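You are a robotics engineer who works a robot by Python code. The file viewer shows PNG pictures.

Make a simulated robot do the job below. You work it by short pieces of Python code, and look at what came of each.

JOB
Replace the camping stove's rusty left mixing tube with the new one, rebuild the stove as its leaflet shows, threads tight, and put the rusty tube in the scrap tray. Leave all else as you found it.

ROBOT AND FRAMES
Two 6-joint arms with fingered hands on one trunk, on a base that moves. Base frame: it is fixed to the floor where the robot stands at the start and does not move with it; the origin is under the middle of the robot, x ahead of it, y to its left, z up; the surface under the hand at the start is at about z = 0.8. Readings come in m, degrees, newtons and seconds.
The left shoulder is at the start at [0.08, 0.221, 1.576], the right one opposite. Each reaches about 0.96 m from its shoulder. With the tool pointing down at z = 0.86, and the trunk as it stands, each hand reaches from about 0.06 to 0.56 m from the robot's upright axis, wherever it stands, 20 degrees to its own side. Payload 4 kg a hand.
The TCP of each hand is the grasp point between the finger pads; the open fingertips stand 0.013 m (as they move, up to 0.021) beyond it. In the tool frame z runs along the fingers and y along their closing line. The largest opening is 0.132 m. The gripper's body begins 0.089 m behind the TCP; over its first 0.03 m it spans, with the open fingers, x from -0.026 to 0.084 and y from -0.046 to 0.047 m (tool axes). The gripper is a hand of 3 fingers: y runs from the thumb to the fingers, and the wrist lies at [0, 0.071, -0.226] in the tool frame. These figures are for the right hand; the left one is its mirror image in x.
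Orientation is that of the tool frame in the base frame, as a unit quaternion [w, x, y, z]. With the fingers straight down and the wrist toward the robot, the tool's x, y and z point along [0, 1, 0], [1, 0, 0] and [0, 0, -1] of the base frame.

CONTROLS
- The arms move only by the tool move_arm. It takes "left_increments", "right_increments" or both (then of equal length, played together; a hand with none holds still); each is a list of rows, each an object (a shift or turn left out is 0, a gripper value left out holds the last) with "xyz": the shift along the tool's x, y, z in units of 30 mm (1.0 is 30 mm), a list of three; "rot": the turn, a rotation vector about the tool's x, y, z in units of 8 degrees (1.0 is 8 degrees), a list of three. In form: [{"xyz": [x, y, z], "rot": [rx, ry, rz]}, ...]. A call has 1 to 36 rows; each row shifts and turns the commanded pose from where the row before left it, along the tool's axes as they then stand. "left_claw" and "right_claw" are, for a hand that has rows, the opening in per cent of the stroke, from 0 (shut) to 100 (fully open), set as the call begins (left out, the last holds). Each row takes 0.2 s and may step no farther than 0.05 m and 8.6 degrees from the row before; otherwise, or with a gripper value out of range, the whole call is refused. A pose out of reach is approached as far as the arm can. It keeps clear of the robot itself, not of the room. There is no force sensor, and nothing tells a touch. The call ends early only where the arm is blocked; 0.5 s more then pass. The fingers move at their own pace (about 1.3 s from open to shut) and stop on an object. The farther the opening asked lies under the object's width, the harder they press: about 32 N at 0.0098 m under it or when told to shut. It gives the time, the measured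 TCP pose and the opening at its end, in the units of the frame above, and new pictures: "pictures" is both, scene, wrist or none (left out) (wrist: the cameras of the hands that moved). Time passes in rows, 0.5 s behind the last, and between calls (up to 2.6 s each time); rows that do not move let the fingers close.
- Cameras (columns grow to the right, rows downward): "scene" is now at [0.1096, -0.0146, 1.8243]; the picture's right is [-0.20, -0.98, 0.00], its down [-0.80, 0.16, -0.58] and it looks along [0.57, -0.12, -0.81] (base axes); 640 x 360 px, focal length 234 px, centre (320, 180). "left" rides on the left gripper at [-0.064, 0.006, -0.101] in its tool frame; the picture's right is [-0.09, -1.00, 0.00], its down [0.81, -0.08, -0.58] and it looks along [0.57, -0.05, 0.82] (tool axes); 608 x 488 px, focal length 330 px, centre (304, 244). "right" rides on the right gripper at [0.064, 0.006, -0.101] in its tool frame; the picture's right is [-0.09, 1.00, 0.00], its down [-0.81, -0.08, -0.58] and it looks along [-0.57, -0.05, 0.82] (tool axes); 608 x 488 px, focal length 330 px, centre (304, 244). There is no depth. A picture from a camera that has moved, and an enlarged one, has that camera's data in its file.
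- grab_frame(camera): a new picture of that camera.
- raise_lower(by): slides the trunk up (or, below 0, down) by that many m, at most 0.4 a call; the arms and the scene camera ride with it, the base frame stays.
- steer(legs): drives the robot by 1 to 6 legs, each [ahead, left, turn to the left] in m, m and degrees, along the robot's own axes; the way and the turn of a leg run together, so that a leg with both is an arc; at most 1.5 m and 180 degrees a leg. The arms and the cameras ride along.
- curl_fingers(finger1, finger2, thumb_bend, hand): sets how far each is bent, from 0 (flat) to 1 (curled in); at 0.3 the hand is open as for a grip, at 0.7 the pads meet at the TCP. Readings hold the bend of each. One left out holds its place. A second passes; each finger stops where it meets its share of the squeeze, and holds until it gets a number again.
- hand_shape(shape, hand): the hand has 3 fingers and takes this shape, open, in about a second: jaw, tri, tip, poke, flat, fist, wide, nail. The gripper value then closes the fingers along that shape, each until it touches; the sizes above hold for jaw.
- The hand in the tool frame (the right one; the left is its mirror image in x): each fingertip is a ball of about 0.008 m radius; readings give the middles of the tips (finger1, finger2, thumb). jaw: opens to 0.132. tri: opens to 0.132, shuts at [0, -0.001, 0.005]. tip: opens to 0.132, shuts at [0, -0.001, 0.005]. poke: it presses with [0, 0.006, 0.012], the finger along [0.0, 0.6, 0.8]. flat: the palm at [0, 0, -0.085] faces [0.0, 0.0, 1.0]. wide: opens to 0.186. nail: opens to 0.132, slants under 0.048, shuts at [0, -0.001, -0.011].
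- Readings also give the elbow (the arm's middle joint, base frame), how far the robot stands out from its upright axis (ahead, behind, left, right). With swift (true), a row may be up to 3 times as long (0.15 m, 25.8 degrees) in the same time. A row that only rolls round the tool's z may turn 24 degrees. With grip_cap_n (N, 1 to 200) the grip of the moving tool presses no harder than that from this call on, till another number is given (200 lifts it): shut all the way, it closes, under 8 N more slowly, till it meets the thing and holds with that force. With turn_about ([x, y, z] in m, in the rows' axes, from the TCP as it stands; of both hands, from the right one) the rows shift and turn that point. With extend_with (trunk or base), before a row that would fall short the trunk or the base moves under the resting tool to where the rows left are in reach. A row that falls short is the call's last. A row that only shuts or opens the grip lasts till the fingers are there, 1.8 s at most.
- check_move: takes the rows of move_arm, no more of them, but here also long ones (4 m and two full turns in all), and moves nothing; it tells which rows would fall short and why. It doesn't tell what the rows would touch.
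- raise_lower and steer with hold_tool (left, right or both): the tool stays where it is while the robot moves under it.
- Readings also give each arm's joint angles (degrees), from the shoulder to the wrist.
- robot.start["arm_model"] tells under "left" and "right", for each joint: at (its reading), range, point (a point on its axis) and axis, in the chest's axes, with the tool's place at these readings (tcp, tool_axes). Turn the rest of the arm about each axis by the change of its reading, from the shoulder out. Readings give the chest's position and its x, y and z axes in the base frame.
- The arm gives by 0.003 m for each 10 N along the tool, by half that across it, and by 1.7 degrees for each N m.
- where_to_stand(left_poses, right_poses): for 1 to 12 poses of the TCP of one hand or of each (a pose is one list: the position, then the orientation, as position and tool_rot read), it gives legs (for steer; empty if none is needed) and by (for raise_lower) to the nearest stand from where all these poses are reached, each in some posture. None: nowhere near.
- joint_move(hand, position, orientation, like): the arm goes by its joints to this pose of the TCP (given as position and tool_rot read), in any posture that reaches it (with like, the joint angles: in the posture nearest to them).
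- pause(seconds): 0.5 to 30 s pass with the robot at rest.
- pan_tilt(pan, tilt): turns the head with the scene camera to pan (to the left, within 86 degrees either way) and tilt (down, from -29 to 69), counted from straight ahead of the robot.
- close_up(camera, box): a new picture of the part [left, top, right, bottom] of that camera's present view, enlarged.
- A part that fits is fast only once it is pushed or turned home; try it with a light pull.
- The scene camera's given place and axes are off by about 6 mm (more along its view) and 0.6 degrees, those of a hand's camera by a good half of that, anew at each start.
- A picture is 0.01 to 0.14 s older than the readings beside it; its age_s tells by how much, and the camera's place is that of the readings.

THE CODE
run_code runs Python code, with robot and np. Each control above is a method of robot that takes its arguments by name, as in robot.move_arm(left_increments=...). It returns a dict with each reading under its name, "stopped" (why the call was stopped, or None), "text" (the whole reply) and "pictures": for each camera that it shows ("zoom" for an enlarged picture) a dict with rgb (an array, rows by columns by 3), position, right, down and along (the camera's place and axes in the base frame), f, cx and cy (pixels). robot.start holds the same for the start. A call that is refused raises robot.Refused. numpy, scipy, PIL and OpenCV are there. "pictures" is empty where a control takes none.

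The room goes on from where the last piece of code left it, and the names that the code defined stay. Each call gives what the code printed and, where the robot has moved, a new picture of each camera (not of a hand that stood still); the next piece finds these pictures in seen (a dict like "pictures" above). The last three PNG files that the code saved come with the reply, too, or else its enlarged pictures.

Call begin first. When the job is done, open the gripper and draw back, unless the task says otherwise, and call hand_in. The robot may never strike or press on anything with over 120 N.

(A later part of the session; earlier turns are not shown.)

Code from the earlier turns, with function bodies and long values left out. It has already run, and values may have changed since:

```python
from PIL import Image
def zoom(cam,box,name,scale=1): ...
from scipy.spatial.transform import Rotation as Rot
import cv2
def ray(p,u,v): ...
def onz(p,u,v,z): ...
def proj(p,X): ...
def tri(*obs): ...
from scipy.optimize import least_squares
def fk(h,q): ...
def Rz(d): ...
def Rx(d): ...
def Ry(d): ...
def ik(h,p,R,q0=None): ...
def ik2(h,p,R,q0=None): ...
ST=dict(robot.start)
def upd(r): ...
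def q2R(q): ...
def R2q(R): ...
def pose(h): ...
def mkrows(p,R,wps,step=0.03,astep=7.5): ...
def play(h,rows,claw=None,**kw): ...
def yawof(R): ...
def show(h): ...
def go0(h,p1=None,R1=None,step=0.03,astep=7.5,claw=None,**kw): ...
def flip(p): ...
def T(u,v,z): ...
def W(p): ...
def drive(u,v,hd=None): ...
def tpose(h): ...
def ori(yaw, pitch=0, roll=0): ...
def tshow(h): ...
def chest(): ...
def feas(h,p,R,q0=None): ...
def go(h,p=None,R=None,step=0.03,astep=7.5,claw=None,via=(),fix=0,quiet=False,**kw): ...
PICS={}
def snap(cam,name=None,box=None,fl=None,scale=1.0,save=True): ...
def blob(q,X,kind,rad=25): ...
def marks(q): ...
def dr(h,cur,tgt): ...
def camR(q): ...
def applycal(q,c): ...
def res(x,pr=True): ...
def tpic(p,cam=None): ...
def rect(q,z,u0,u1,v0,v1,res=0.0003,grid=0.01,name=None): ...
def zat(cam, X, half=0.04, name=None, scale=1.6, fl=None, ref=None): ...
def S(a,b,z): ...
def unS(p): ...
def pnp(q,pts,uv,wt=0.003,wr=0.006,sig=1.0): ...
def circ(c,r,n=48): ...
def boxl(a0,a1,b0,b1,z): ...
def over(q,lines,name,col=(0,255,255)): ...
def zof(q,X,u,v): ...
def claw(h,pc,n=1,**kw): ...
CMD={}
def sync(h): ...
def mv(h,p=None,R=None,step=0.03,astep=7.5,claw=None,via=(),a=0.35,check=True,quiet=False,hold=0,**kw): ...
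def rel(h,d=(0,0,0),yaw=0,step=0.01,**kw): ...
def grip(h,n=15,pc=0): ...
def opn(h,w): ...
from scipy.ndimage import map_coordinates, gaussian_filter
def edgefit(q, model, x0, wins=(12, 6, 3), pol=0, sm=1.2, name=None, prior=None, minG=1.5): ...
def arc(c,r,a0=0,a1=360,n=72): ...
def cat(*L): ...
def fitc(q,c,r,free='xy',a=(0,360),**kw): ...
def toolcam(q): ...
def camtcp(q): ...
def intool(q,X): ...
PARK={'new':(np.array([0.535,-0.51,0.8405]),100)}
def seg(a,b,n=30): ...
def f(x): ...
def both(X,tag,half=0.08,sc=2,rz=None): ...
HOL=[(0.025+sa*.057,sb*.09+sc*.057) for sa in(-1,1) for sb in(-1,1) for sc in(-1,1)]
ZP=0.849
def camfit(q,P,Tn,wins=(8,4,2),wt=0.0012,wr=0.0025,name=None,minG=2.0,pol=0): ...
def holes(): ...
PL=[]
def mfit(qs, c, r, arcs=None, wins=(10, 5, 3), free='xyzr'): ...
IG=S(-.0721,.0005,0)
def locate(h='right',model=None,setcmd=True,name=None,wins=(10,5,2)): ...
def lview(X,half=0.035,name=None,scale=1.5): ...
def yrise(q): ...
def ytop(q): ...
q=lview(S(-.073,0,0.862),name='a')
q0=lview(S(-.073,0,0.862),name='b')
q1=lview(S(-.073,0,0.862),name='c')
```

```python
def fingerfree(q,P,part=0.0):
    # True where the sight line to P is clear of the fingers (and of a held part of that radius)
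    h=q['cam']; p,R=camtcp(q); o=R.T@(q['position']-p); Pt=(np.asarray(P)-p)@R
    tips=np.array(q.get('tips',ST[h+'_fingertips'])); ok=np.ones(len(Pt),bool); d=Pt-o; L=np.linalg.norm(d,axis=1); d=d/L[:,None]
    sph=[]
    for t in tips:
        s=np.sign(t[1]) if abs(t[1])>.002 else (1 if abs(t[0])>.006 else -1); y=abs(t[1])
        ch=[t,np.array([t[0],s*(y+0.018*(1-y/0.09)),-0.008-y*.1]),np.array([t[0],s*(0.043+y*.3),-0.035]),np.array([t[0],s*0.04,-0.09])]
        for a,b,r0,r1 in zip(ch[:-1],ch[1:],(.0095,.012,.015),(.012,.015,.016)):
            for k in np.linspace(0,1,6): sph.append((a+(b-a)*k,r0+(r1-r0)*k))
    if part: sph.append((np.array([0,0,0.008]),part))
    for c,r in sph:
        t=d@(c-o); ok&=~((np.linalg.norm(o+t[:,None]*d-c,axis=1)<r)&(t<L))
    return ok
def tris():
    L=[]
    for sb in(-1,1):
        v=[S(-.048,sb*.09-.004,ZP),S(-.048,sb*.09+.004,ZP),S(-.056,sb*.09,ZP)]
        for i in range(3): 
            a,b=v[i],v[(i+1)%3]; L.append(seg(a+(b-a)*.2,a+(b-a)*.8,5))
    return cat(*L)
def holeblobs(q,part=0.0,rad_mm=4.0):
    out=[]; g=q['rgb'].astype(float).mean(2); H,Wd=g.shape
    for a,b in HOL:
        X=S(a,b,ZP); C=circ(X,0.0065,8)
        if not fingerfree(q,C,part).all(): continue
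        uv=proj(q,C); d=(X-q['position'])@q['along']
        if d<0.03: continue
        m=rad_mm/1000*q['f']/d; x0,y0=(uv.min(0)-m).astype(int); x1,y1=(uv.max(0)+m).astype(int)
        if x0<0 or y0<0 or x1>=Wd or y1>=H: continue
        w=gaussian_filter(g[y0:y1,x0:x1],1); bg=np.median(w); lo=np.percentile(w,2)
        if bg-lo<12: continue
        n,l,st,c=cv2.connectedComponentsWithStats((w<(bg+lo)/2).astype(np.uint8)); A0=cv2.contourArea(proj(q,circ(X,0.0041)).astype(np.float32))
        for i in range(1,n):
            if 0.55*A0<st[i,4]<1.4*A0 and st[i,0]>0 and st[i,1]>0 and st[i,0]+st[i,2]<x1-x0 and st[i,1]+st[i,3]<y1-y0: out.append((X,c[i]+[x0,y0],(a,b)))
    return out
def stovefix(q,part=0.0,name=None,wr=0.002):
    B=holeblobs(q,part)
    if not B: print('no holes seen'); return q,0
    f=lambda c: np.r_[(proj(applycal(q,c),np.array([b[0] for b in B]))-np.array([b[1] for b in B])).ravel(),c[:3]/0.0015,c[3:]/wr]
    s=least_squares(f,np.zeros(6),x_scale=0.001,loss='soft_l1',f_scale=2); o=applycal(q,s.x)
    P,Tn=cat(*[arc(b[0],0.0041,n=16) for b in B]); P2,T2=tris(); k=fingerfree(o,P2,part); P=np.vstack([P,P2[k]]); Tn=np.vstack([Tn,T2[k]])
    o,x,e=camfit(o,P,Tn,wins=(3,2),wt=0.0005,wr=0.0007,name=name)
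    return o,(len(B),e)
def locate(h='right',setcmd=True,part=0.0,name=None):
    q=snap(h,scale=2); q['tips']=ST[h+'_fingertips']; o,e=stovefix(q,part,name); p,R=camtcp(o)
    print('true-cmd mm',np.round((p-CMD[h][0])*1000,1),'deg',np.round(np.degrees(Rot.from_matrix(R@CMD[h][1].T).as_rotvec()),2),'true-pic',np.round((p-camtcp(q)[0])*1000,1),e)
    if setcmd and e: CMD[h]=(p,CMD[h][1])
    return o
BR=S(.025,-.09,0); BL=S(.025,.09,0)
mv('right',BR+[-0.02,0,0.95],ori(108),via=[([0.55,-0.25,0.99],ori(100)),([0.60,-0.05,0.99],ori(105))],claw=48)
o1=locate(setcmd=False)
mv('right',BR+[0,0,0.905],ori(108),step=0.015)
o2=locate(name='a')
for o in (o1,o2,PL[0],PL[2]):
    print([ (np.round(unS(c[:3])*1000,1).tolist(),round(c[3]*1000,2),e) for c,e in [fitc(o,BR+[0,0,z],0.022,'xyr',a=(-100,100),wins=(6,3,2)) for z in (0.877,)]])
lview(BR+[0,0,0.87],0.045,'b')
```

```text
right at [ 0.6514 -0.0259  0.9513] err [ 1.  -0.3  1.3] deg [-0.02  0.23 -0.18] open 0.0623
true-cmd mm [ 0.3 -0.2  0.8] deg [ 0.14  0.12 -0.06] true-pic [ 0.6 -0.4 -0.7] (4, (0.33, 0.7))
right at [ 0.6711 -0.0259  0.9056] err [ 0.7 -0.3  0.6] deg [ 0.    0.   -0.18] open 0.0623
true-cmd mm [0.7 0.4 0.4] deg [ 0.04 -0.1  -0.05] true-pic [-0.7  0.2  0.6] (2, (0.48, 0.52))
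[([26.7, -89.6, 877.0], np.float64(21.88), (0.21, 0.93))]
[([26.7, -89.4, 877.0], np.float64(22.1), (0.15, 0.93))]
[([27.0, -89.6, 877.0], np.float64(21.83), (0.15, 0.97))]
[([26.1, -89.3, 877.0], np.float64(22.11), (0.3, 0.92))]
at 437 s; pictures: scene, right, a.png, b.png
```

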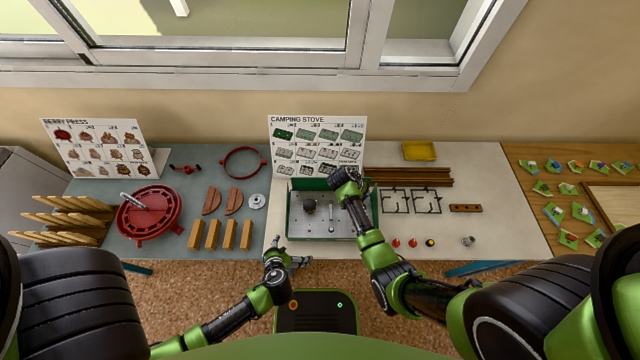

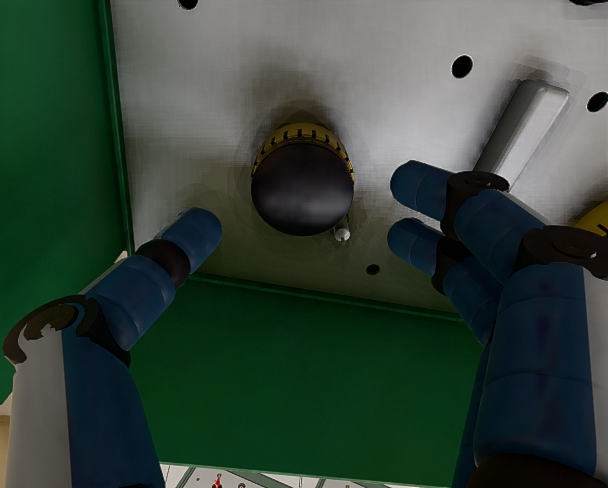

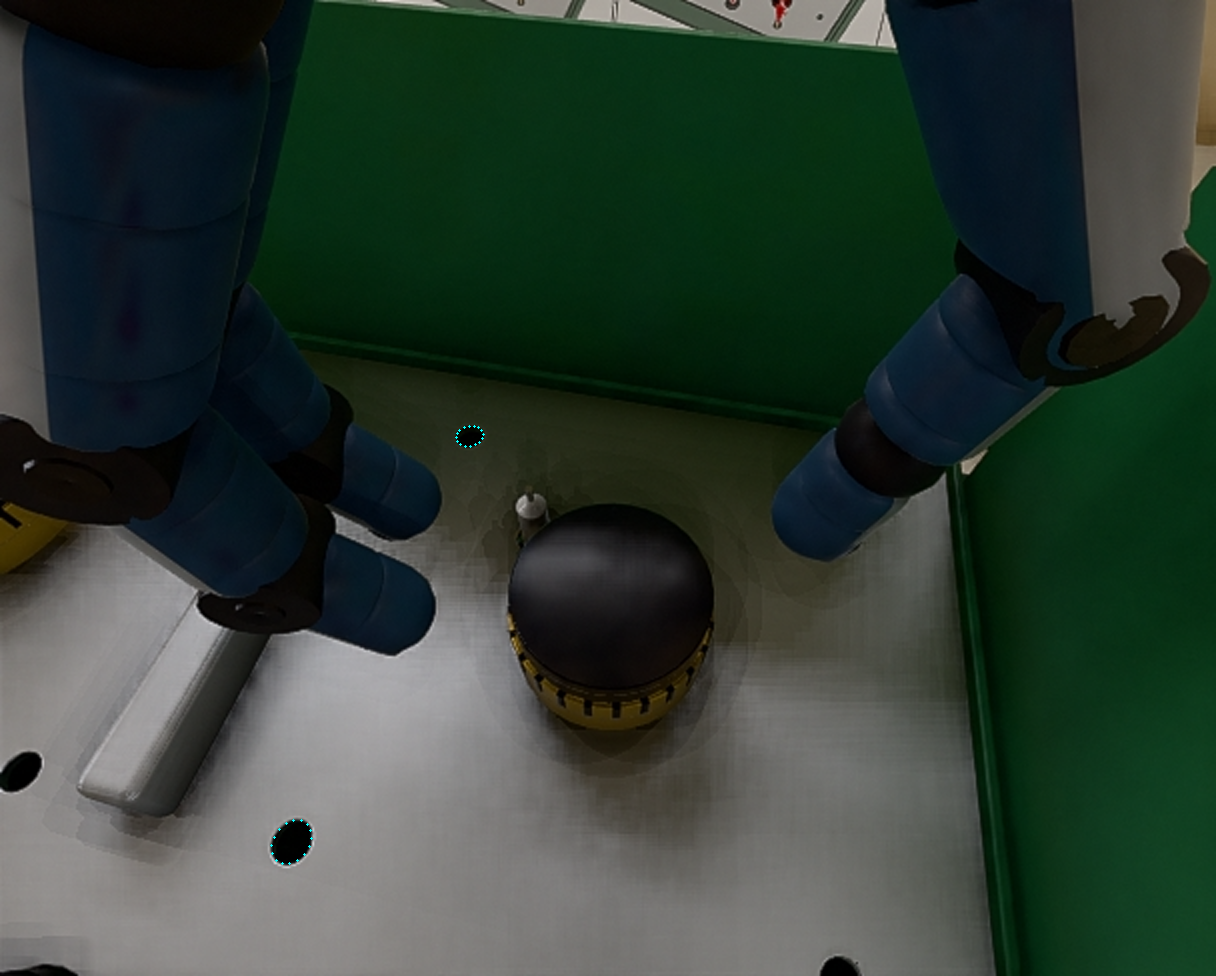

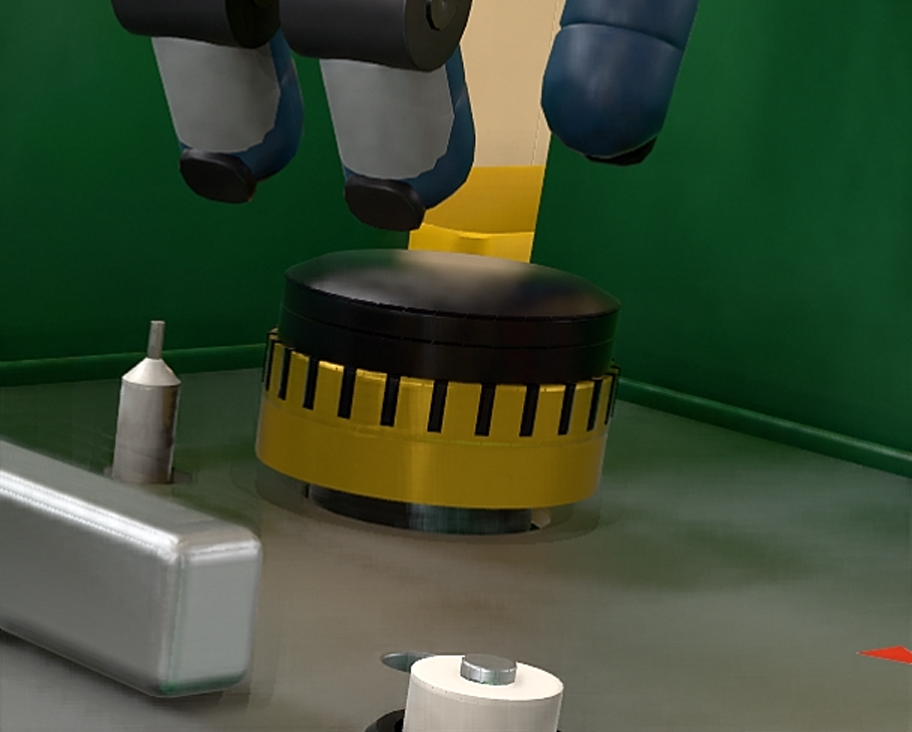

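```python
BR=S(.0255,-.0895,0); BL=S(.0255,.0905,0)
mv('right',BR+[0,0,0.8788],ori(108),step=0.006,a=0)
snap('right','cR_open',scale=2,save=False)
grip('right',15)
snap('right','cR_grip',scale=2); lview(BR+[0,0,0.87],0.045,'cR_grip_l')
rel('right',[0,0,0.004],step=0.001)
lview(BR+[0,0,0.87],0.045,'cR_4_l')
```

```text
right at [ 0.6707 -0.0255  0.8805] err [-0.3 -0.4  1.7] deg [ 0.    0.   -0.18] open 0.0623
right grip open 0.0372 [0.59, 0.59, 0.58] [[0.0124, 0.0266, 0.0052], [-0.0125, 0.0256, 0.0054], [0.0003, -0.0265, 0.0026]]
right at [ 0.6701 -0.0248  0.8834] err [-0.8  0.3  0.6] deg [ 0.    0.   -0.18] open 0.0372
at 442 s; pictures: scene, right, cR_grip.png, cR_grip_l.png, cR_4_l.png
```

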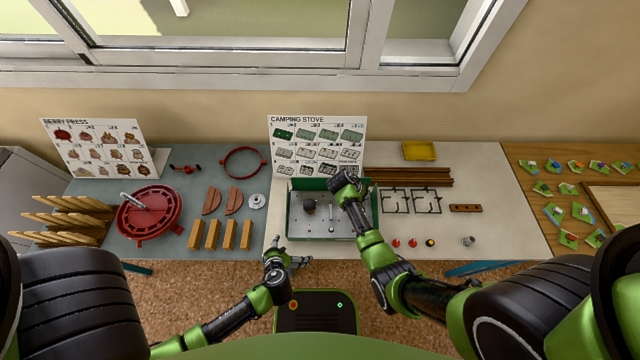

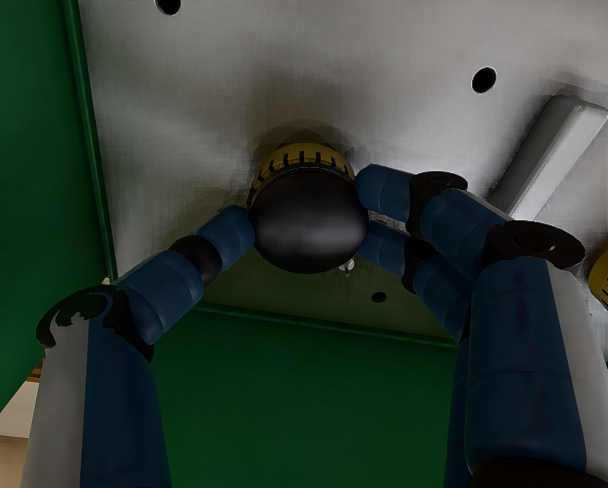

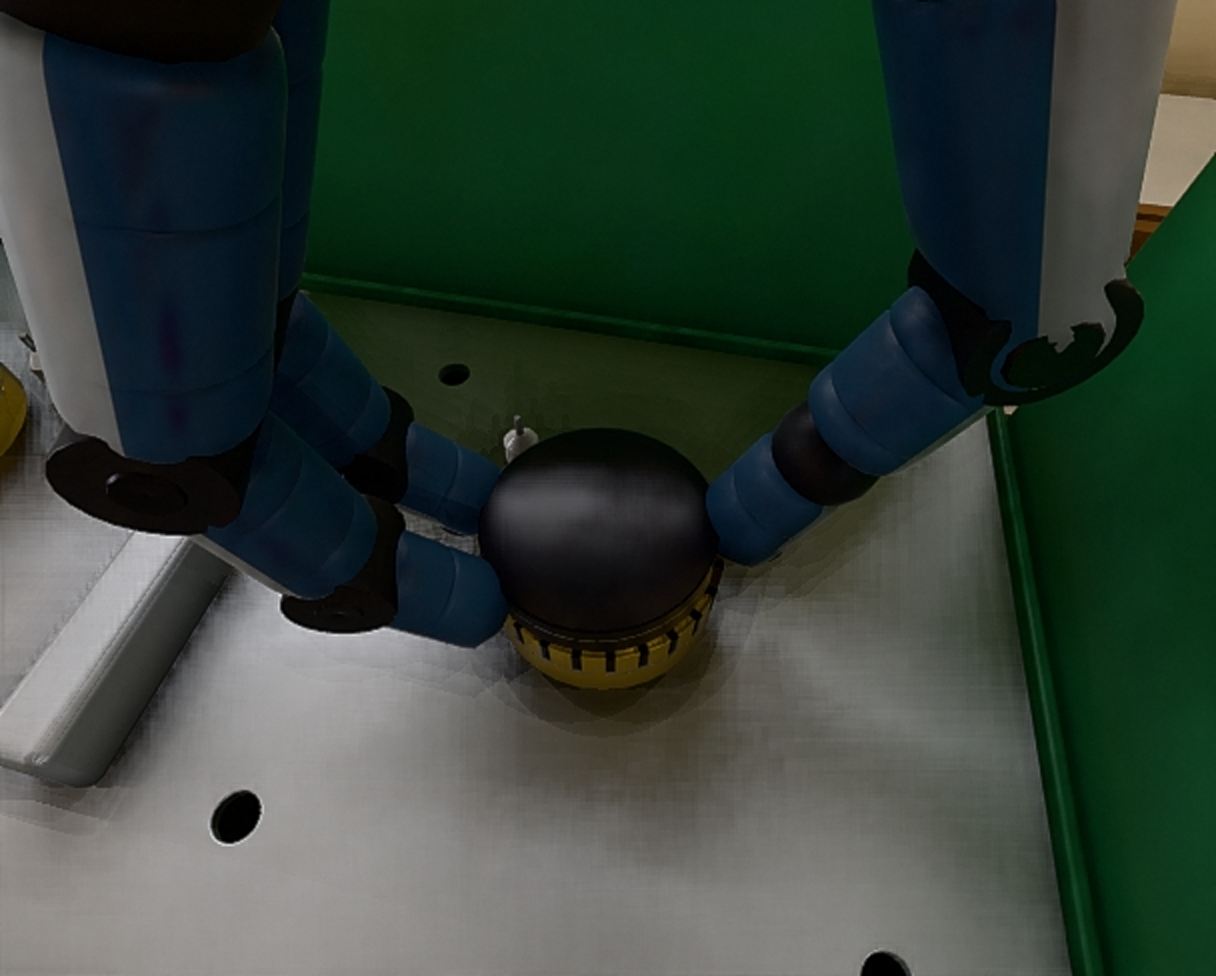

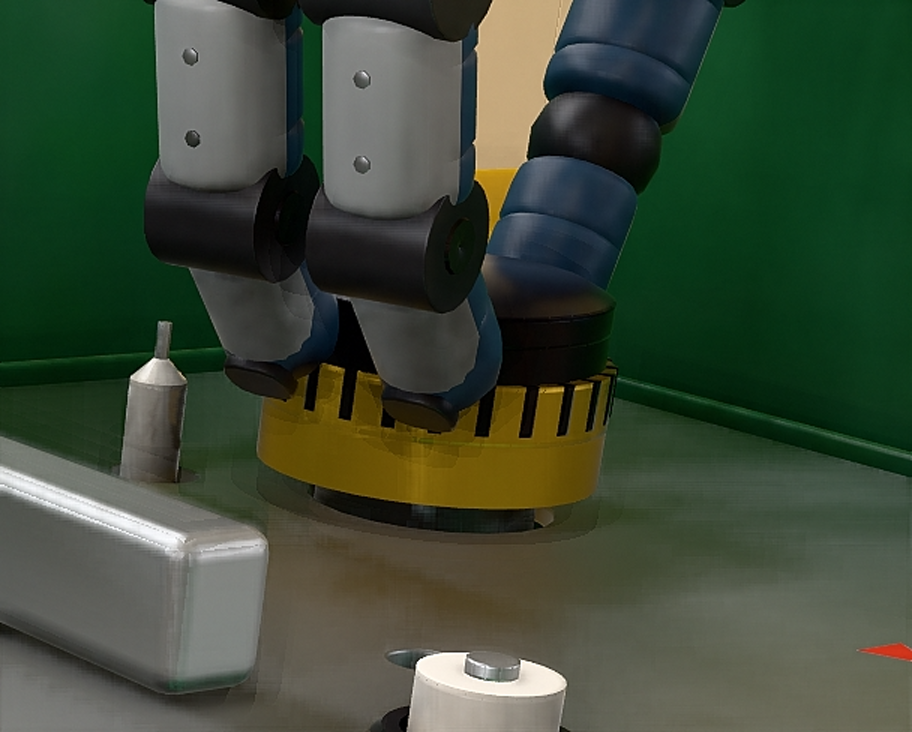

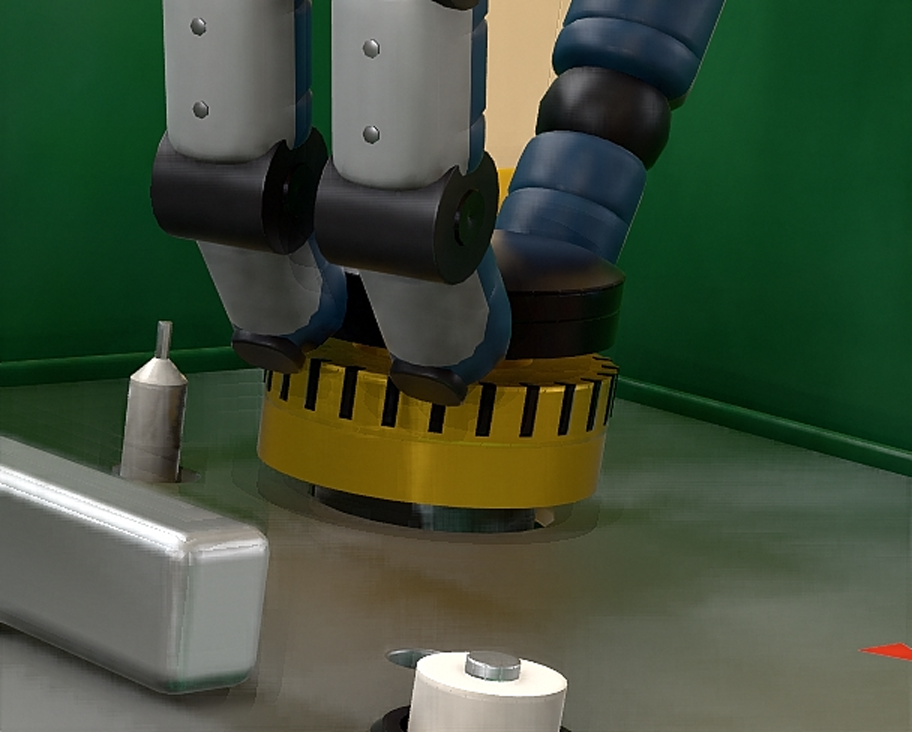

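```python
rel('right',[0,0,0.02],step=0.004)
snap('right','cR_24',scale=2); lview(BR+[0,0,0.875],0.045,'cR_24_l')
```

```text
right at [ 0.6695 -0.0247  0.9044] err [-1.4  0.3  1.6] deg [ 0.01 -0.11 -0.18] open 0.0372
at 443 s; pictures: scene, right, cR_24.png, cR_24_l.png
```

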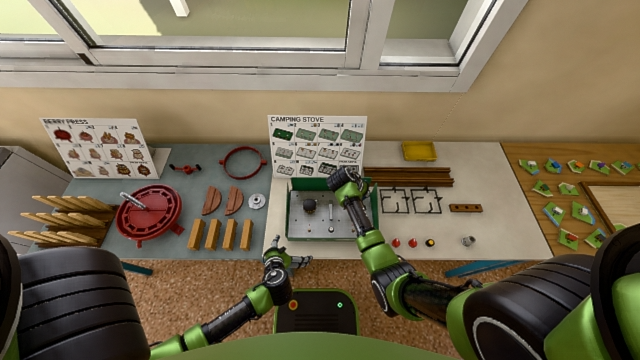

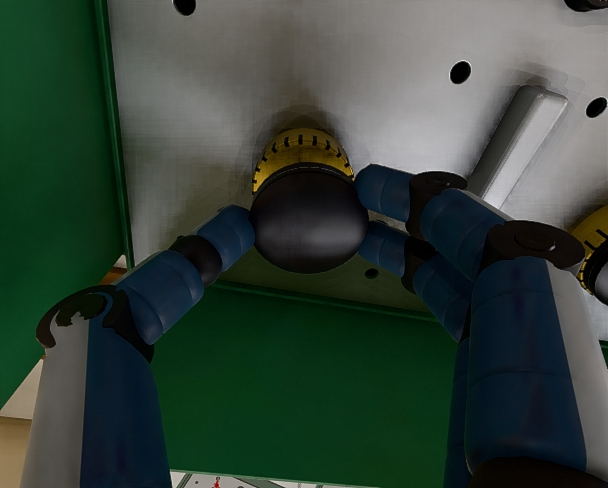

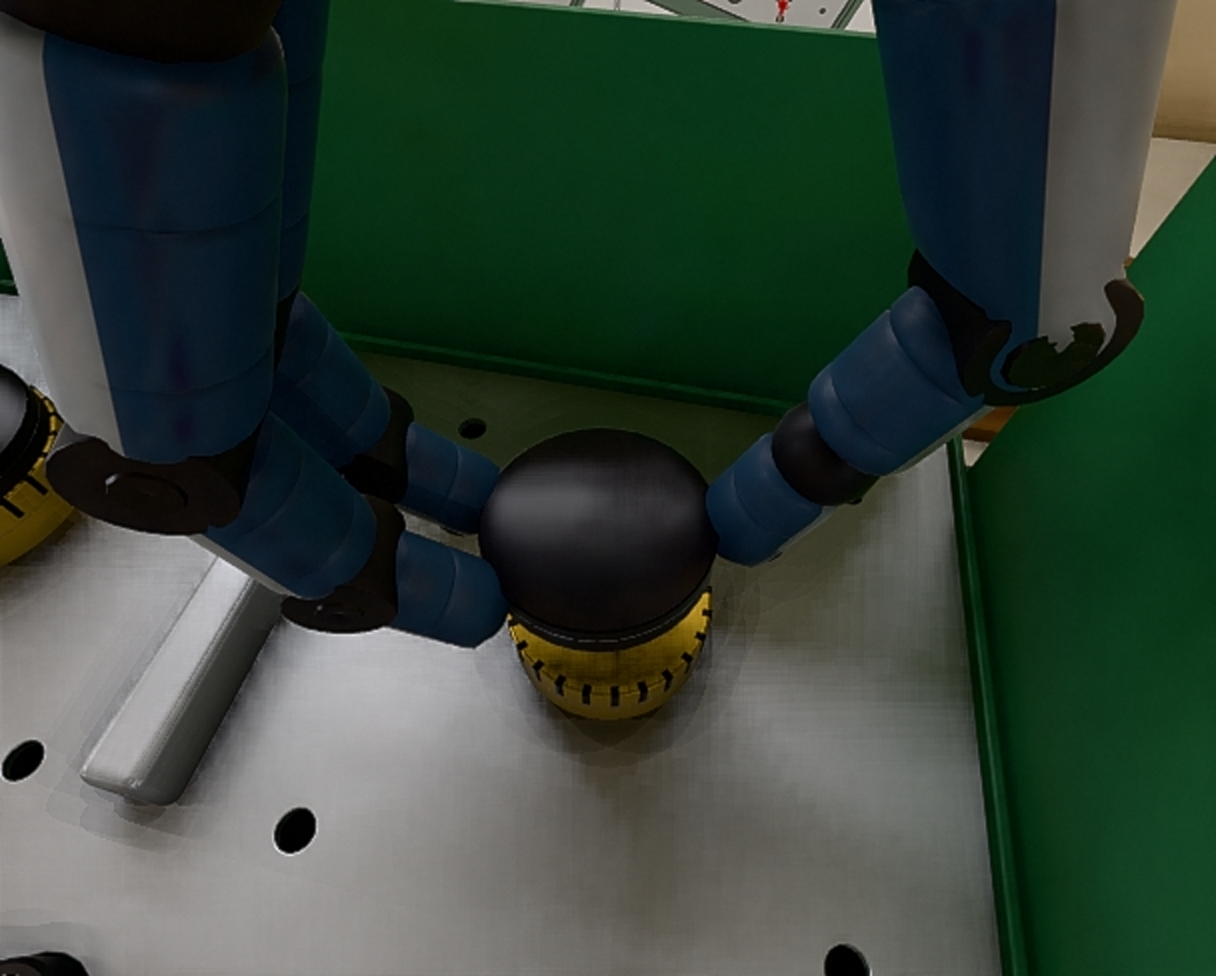

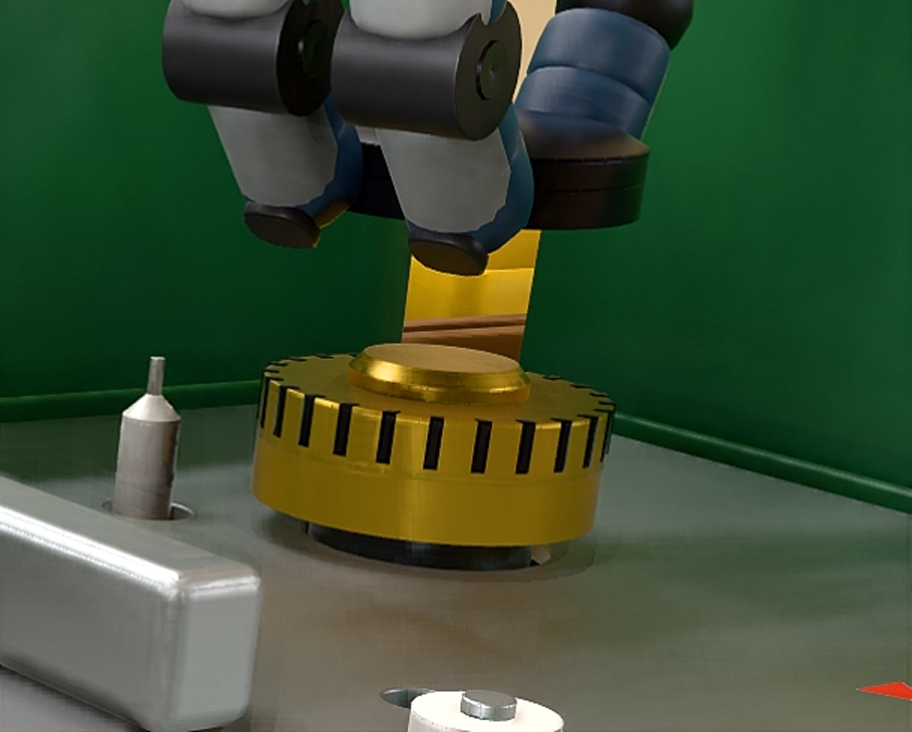

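```python
rel('right',[0,0,-0.018],step=0.004)
rel('right',[0,0,-0.0062],step=0.0015)
lview(BR+[0,0,0.87],0.045,'a')
opn('right',0.062)
o=locate()
mv('right',BR+[0,0,0.8665],ori(110),step=0.004,a=0)
snap('right','hR_open',scale=2,save=False)
grip('right',25)
snap('right','hR_grip',scale=2,save=False); lview(BR+[0,0,0.87],0.045,'hR_grip_l')
rel('right',[0,0,0.004],step=0.001)
lview(BR+[0,0,0.87],0.045,'hR_4_l')
```

```text
right at [ 0.6719 -0.0256  0.8865] err [ 0.9 -0.5  1.7] deg [ 0.    0.   -0.18] open 0.0372
right at [ 0.6709 -0.0252  0.8804] err [-0.  -0.2  1.8] deg [ 0.    0.   -0.18] open 0.0372
right open 0.062
true-cmd mm [-0.8 -0.5  0.8] deg [-0.02 -0.18 -0.07] true-pic [-0.3  0.3 -0. ] (2, (0.57, 0.52))
right at [ 0.6703 -0.0241  0.8659] err [-0.6  1.  -0.6] deg [-0.11 -0.01 -0.07] open 0.0619
right grip open 0.0394 [0.59, 0.59, 0.58] [[0.0112, 0.0272, 0.0053], [-0.013, 0.0268, 0.0056], [0.0004, -0.0263, 0.0025]]
right at [ 0.6704 -0.0252  0.8717] err [-0.5 -0.2  1.2] deg [ 0.01 -0.11 -0.07] open 0.0394
at 452 s; pictures: scene, right, a.png, hR_grip_l.png, hR_4_l.png
```

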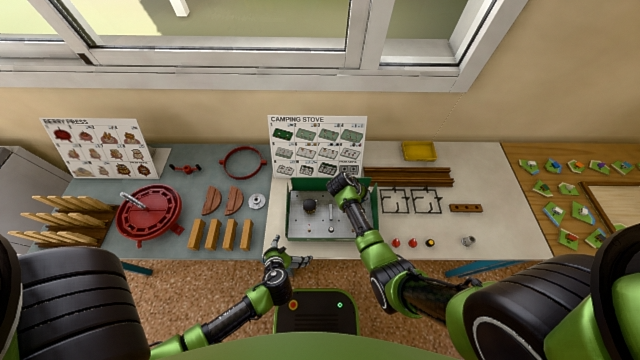

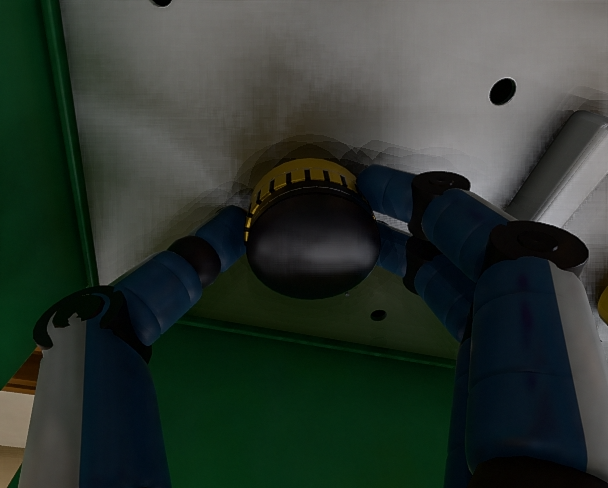

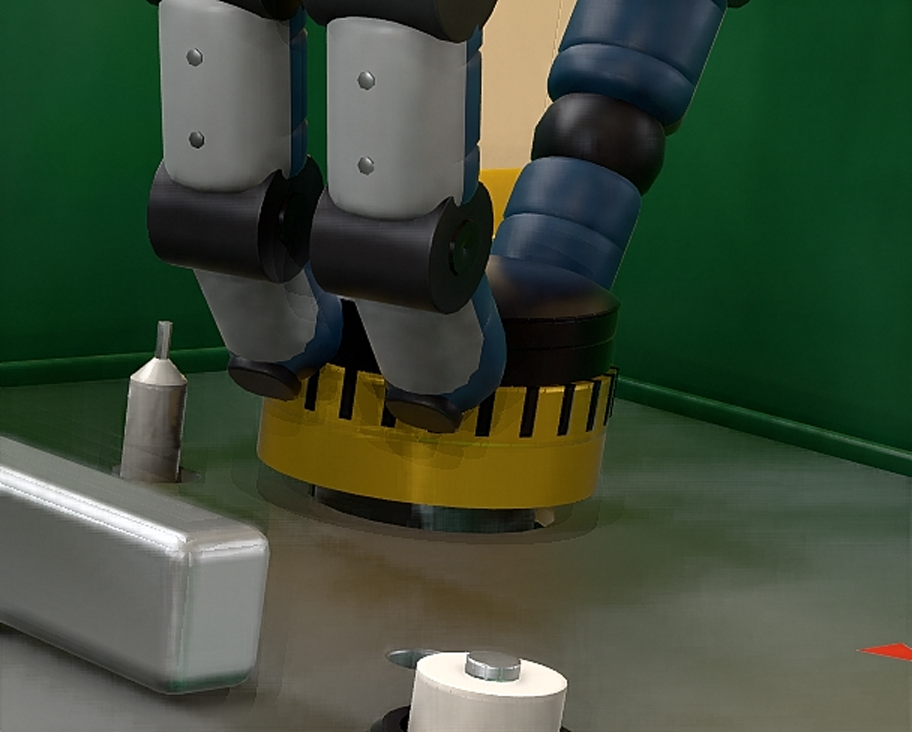

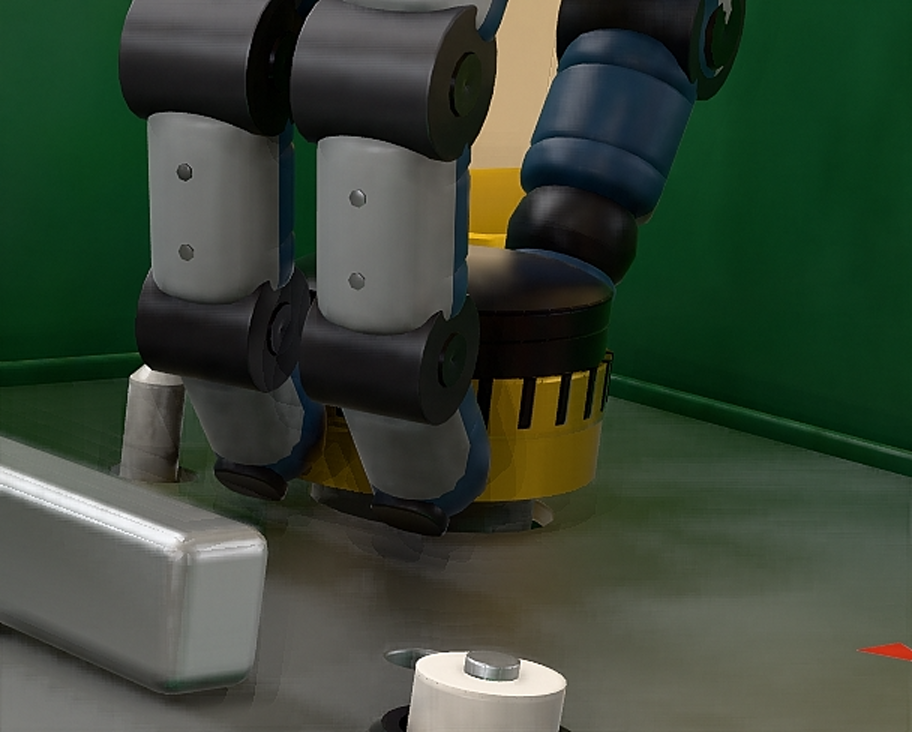

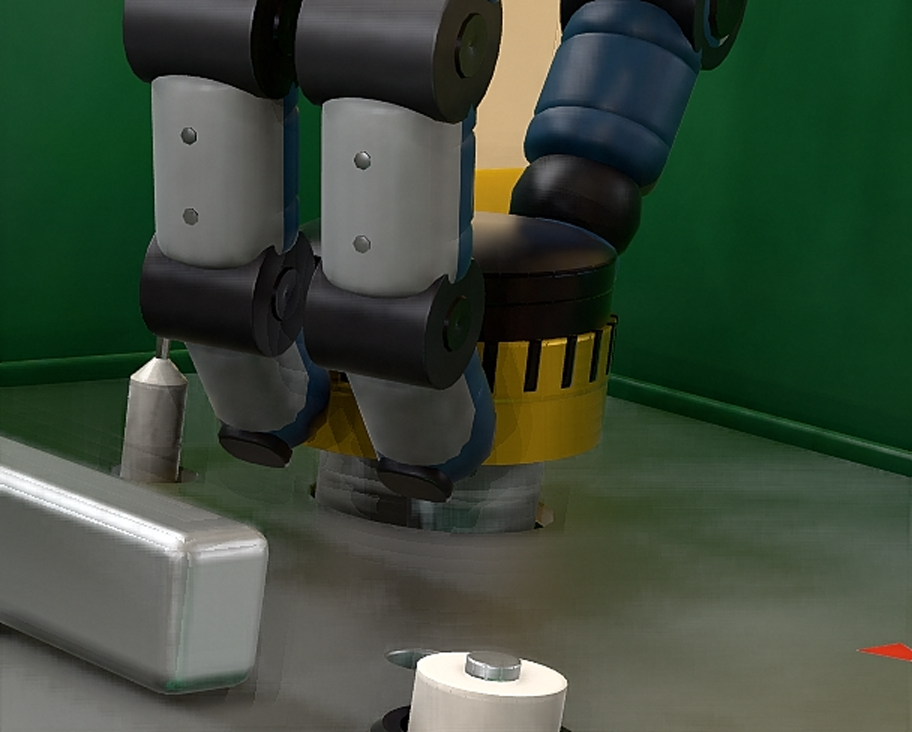

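```python
rel('right',[0,0,0.010],step=0.002)
snap('right','hR_14',scale=2,save=False); lview(BR+[0,0,0.875],0.045,'hR_14_l')
rel('right',[0,0,0.02],step=0.004)
snap('right','hR_34',scale=2); lview(BR+[0,0,0.88],0.045,'hR_34_l')
```

```text
right at [ 0.6713 -0.0247  0.8806] err [0.4 0.4 0.1] deg [ 0.01 -0.11 -0.07] open 0.0394
right at [ 0.6698 -0.0252  0.8988] err [-1.1 -0.2 -1.7] deg [-0.11 -0.01 -0.07] open 0.0394
at 455 s; pictures: scene, right, hR_14_l.png, hR_34.png, hR_34_l.png
```

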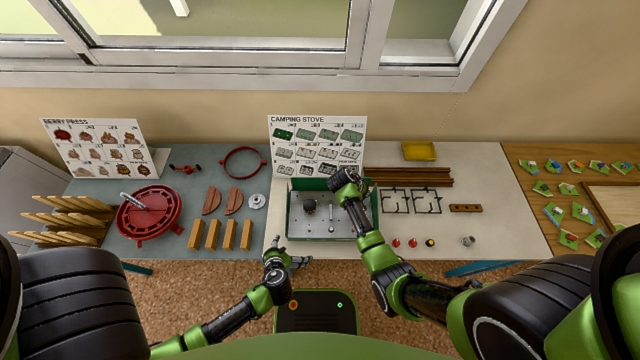

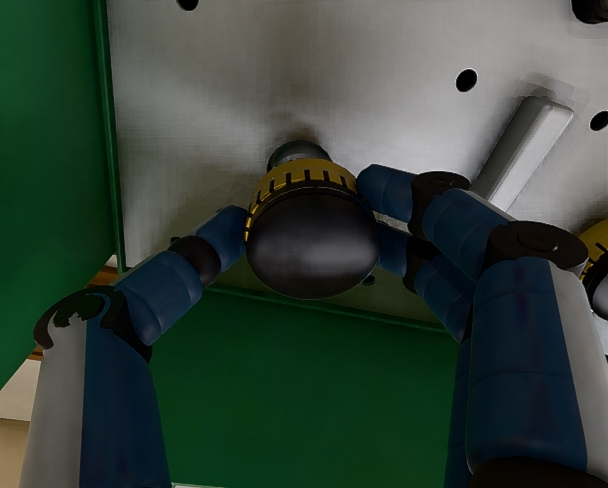

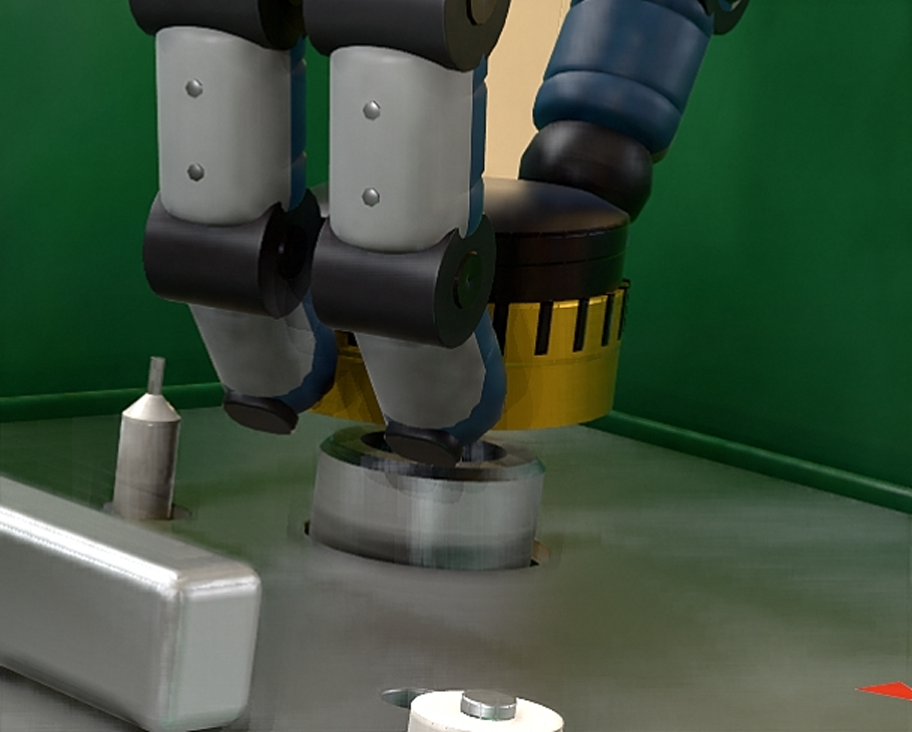

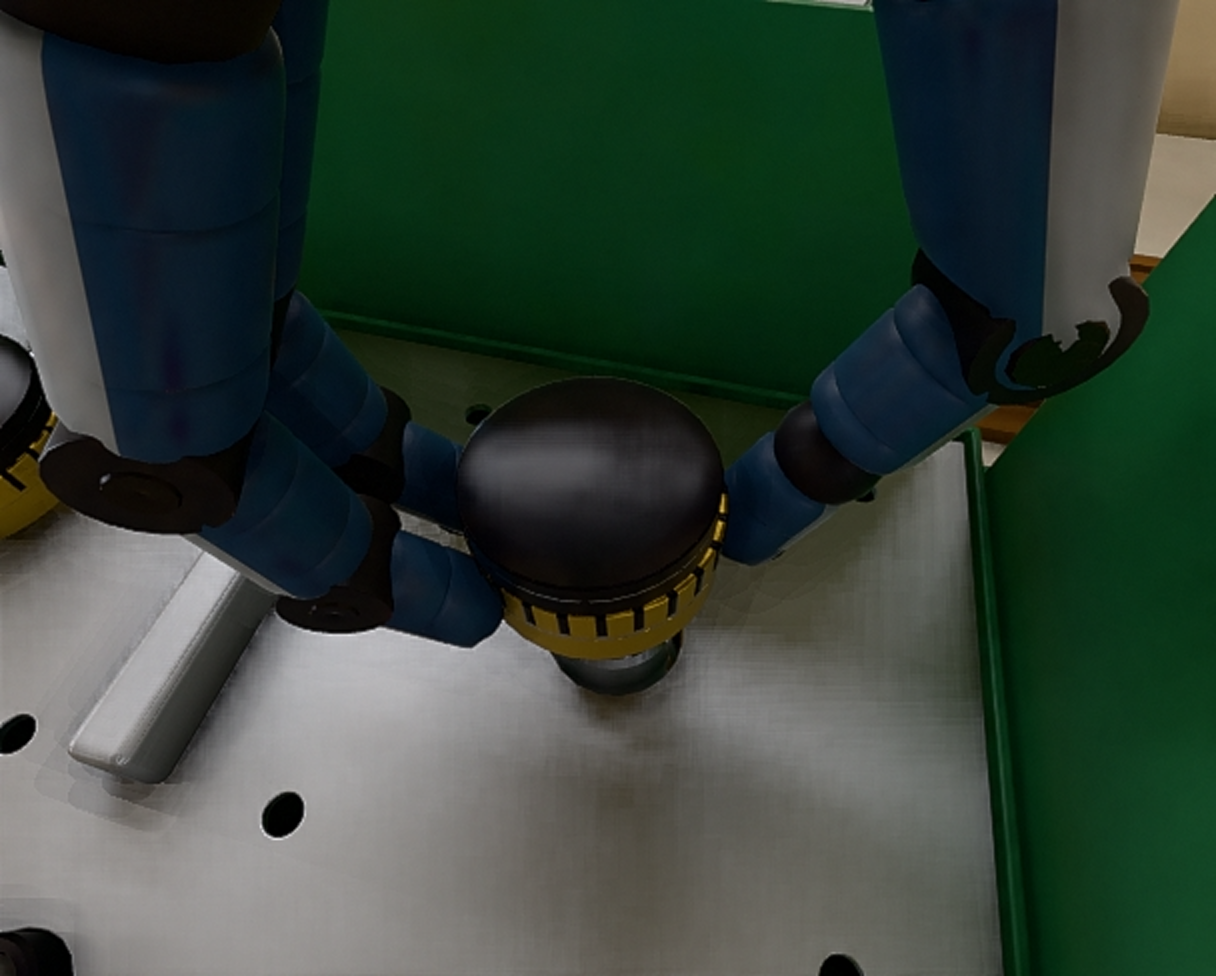

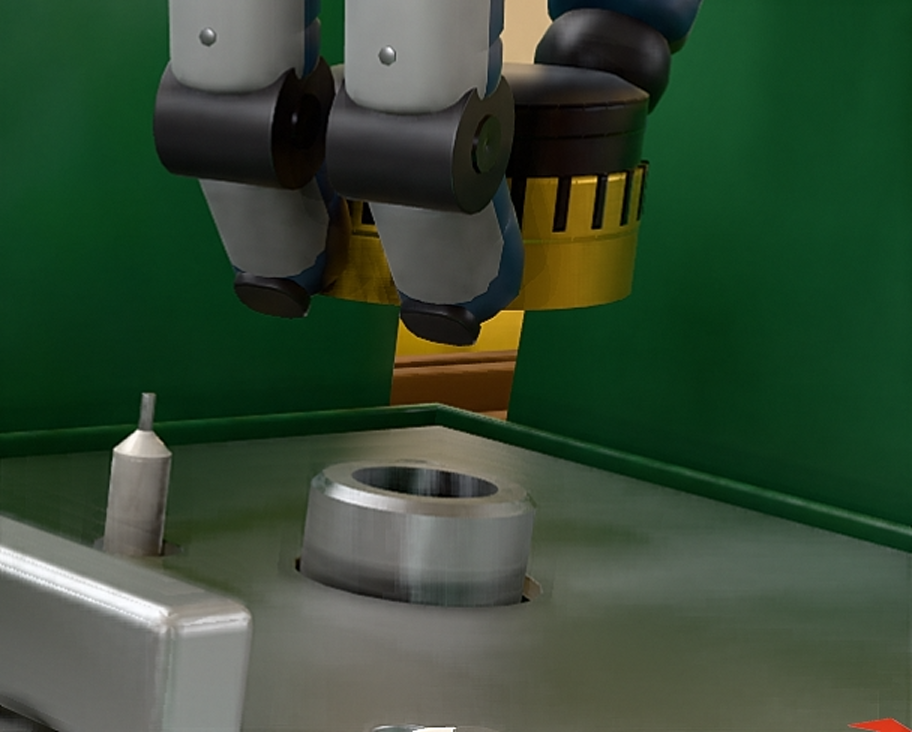

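```python
mv('right',[0.605,-0.22,0.85],ori(100),via=[([0.66,-0.025,0.94],ori(108)),([0.62,-0.04,0.985],ori(105)),([0.605,-0.22,0.985],ori(100))],step=0.02)
mv('right',[0.605,-0.22,0.826],ori(100),step=0.01)
rel('right',[0,0,0.815-CMD['right'][0][2]],step=0.002)
snap('right','hR_down',scale=1.5,save=False)
PARK['hR']=(CMD['right'][0].copy(),100)
opn('right',0.062)
snap('right','hR_rel',scale=1.5,save=False)
Image.fromarray(np.hstack([PICS[k]['rgb'][240:560,280:640] for k in('hR_down','hR_rel')])).save('a.png')
rel('right',[0,0,0.05],step=0.01)
LOBS3=(np.array([0.475,0.20,0.895]),Rz(-15)@ori(-90,-35))
mv('left',*LOBS3); LREF=tpic(robot.grab_frame(camera='left')['pictures']['left'],'left')
mv('right',BL+[0,0,0.905],ori(95),via=[([0.605,-0.22,0.98],ori(100)),([0.64,0.0,0.98],ori(105)),(BL+[0,0,0.94],ori(98))],claw=57)
o=locate(name='b')
print([ (np.round(unS(c[:3])*1000,1).tolist(),round(c[3]*1000,2),e) for c,e in [fitc(o,BL+[0,0,z],0.028,'xyr',a=(-100,100),wins=(6,3,2)) for z in (0.877,)]])
lview(BL+[0,0,0.87],0.055,'c')
```

```text
right at [ 0.6049 -0.22    0.8505] err [-0.1  0.   0.5] deg [-0.   -0.11  0.08] open 0.0386
right at [ 0.6041 -0.2209  0.8259] err [-0.9 -0.9 -0.1] deg [-0.   -0.11  0.08] open 0.0382
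right at [ 0.6056 -0.22    0.8152] err [0.9 0.3 0.2] deg [ 0.11 -0.07  0.17] open 0.0382
right open 0.0617
right at [ 0.6045 -0.2209  0.8643] err [-0.2 -0.6 -0.7] deg [ 0.11 -0.19  0.05] open 0.0616
left at [0.4763 0.2007 0.8953] err [1.3 0.7 0.3] deg [-0.26 -0.26 -0.31] open 0.1321
right at [0.6697 0.1565 0.9042] err [-0.2  1.5 -0.8] deg [ 0.24  0.22 -0.14] open 0.0748
true-cmd mm [-1.4  0.9 -0.1] deg [ 0.18 -0.02  0.04] true-pic [-0.6  0.3 -0. ] (3, (0.54, 0.58))
[([26.7, 90.3, 877.0], np.float64(28.26), (0.13, 1.0))]
at 471 s; pictures: scene, right, left, a.png, b.png, c.png
```

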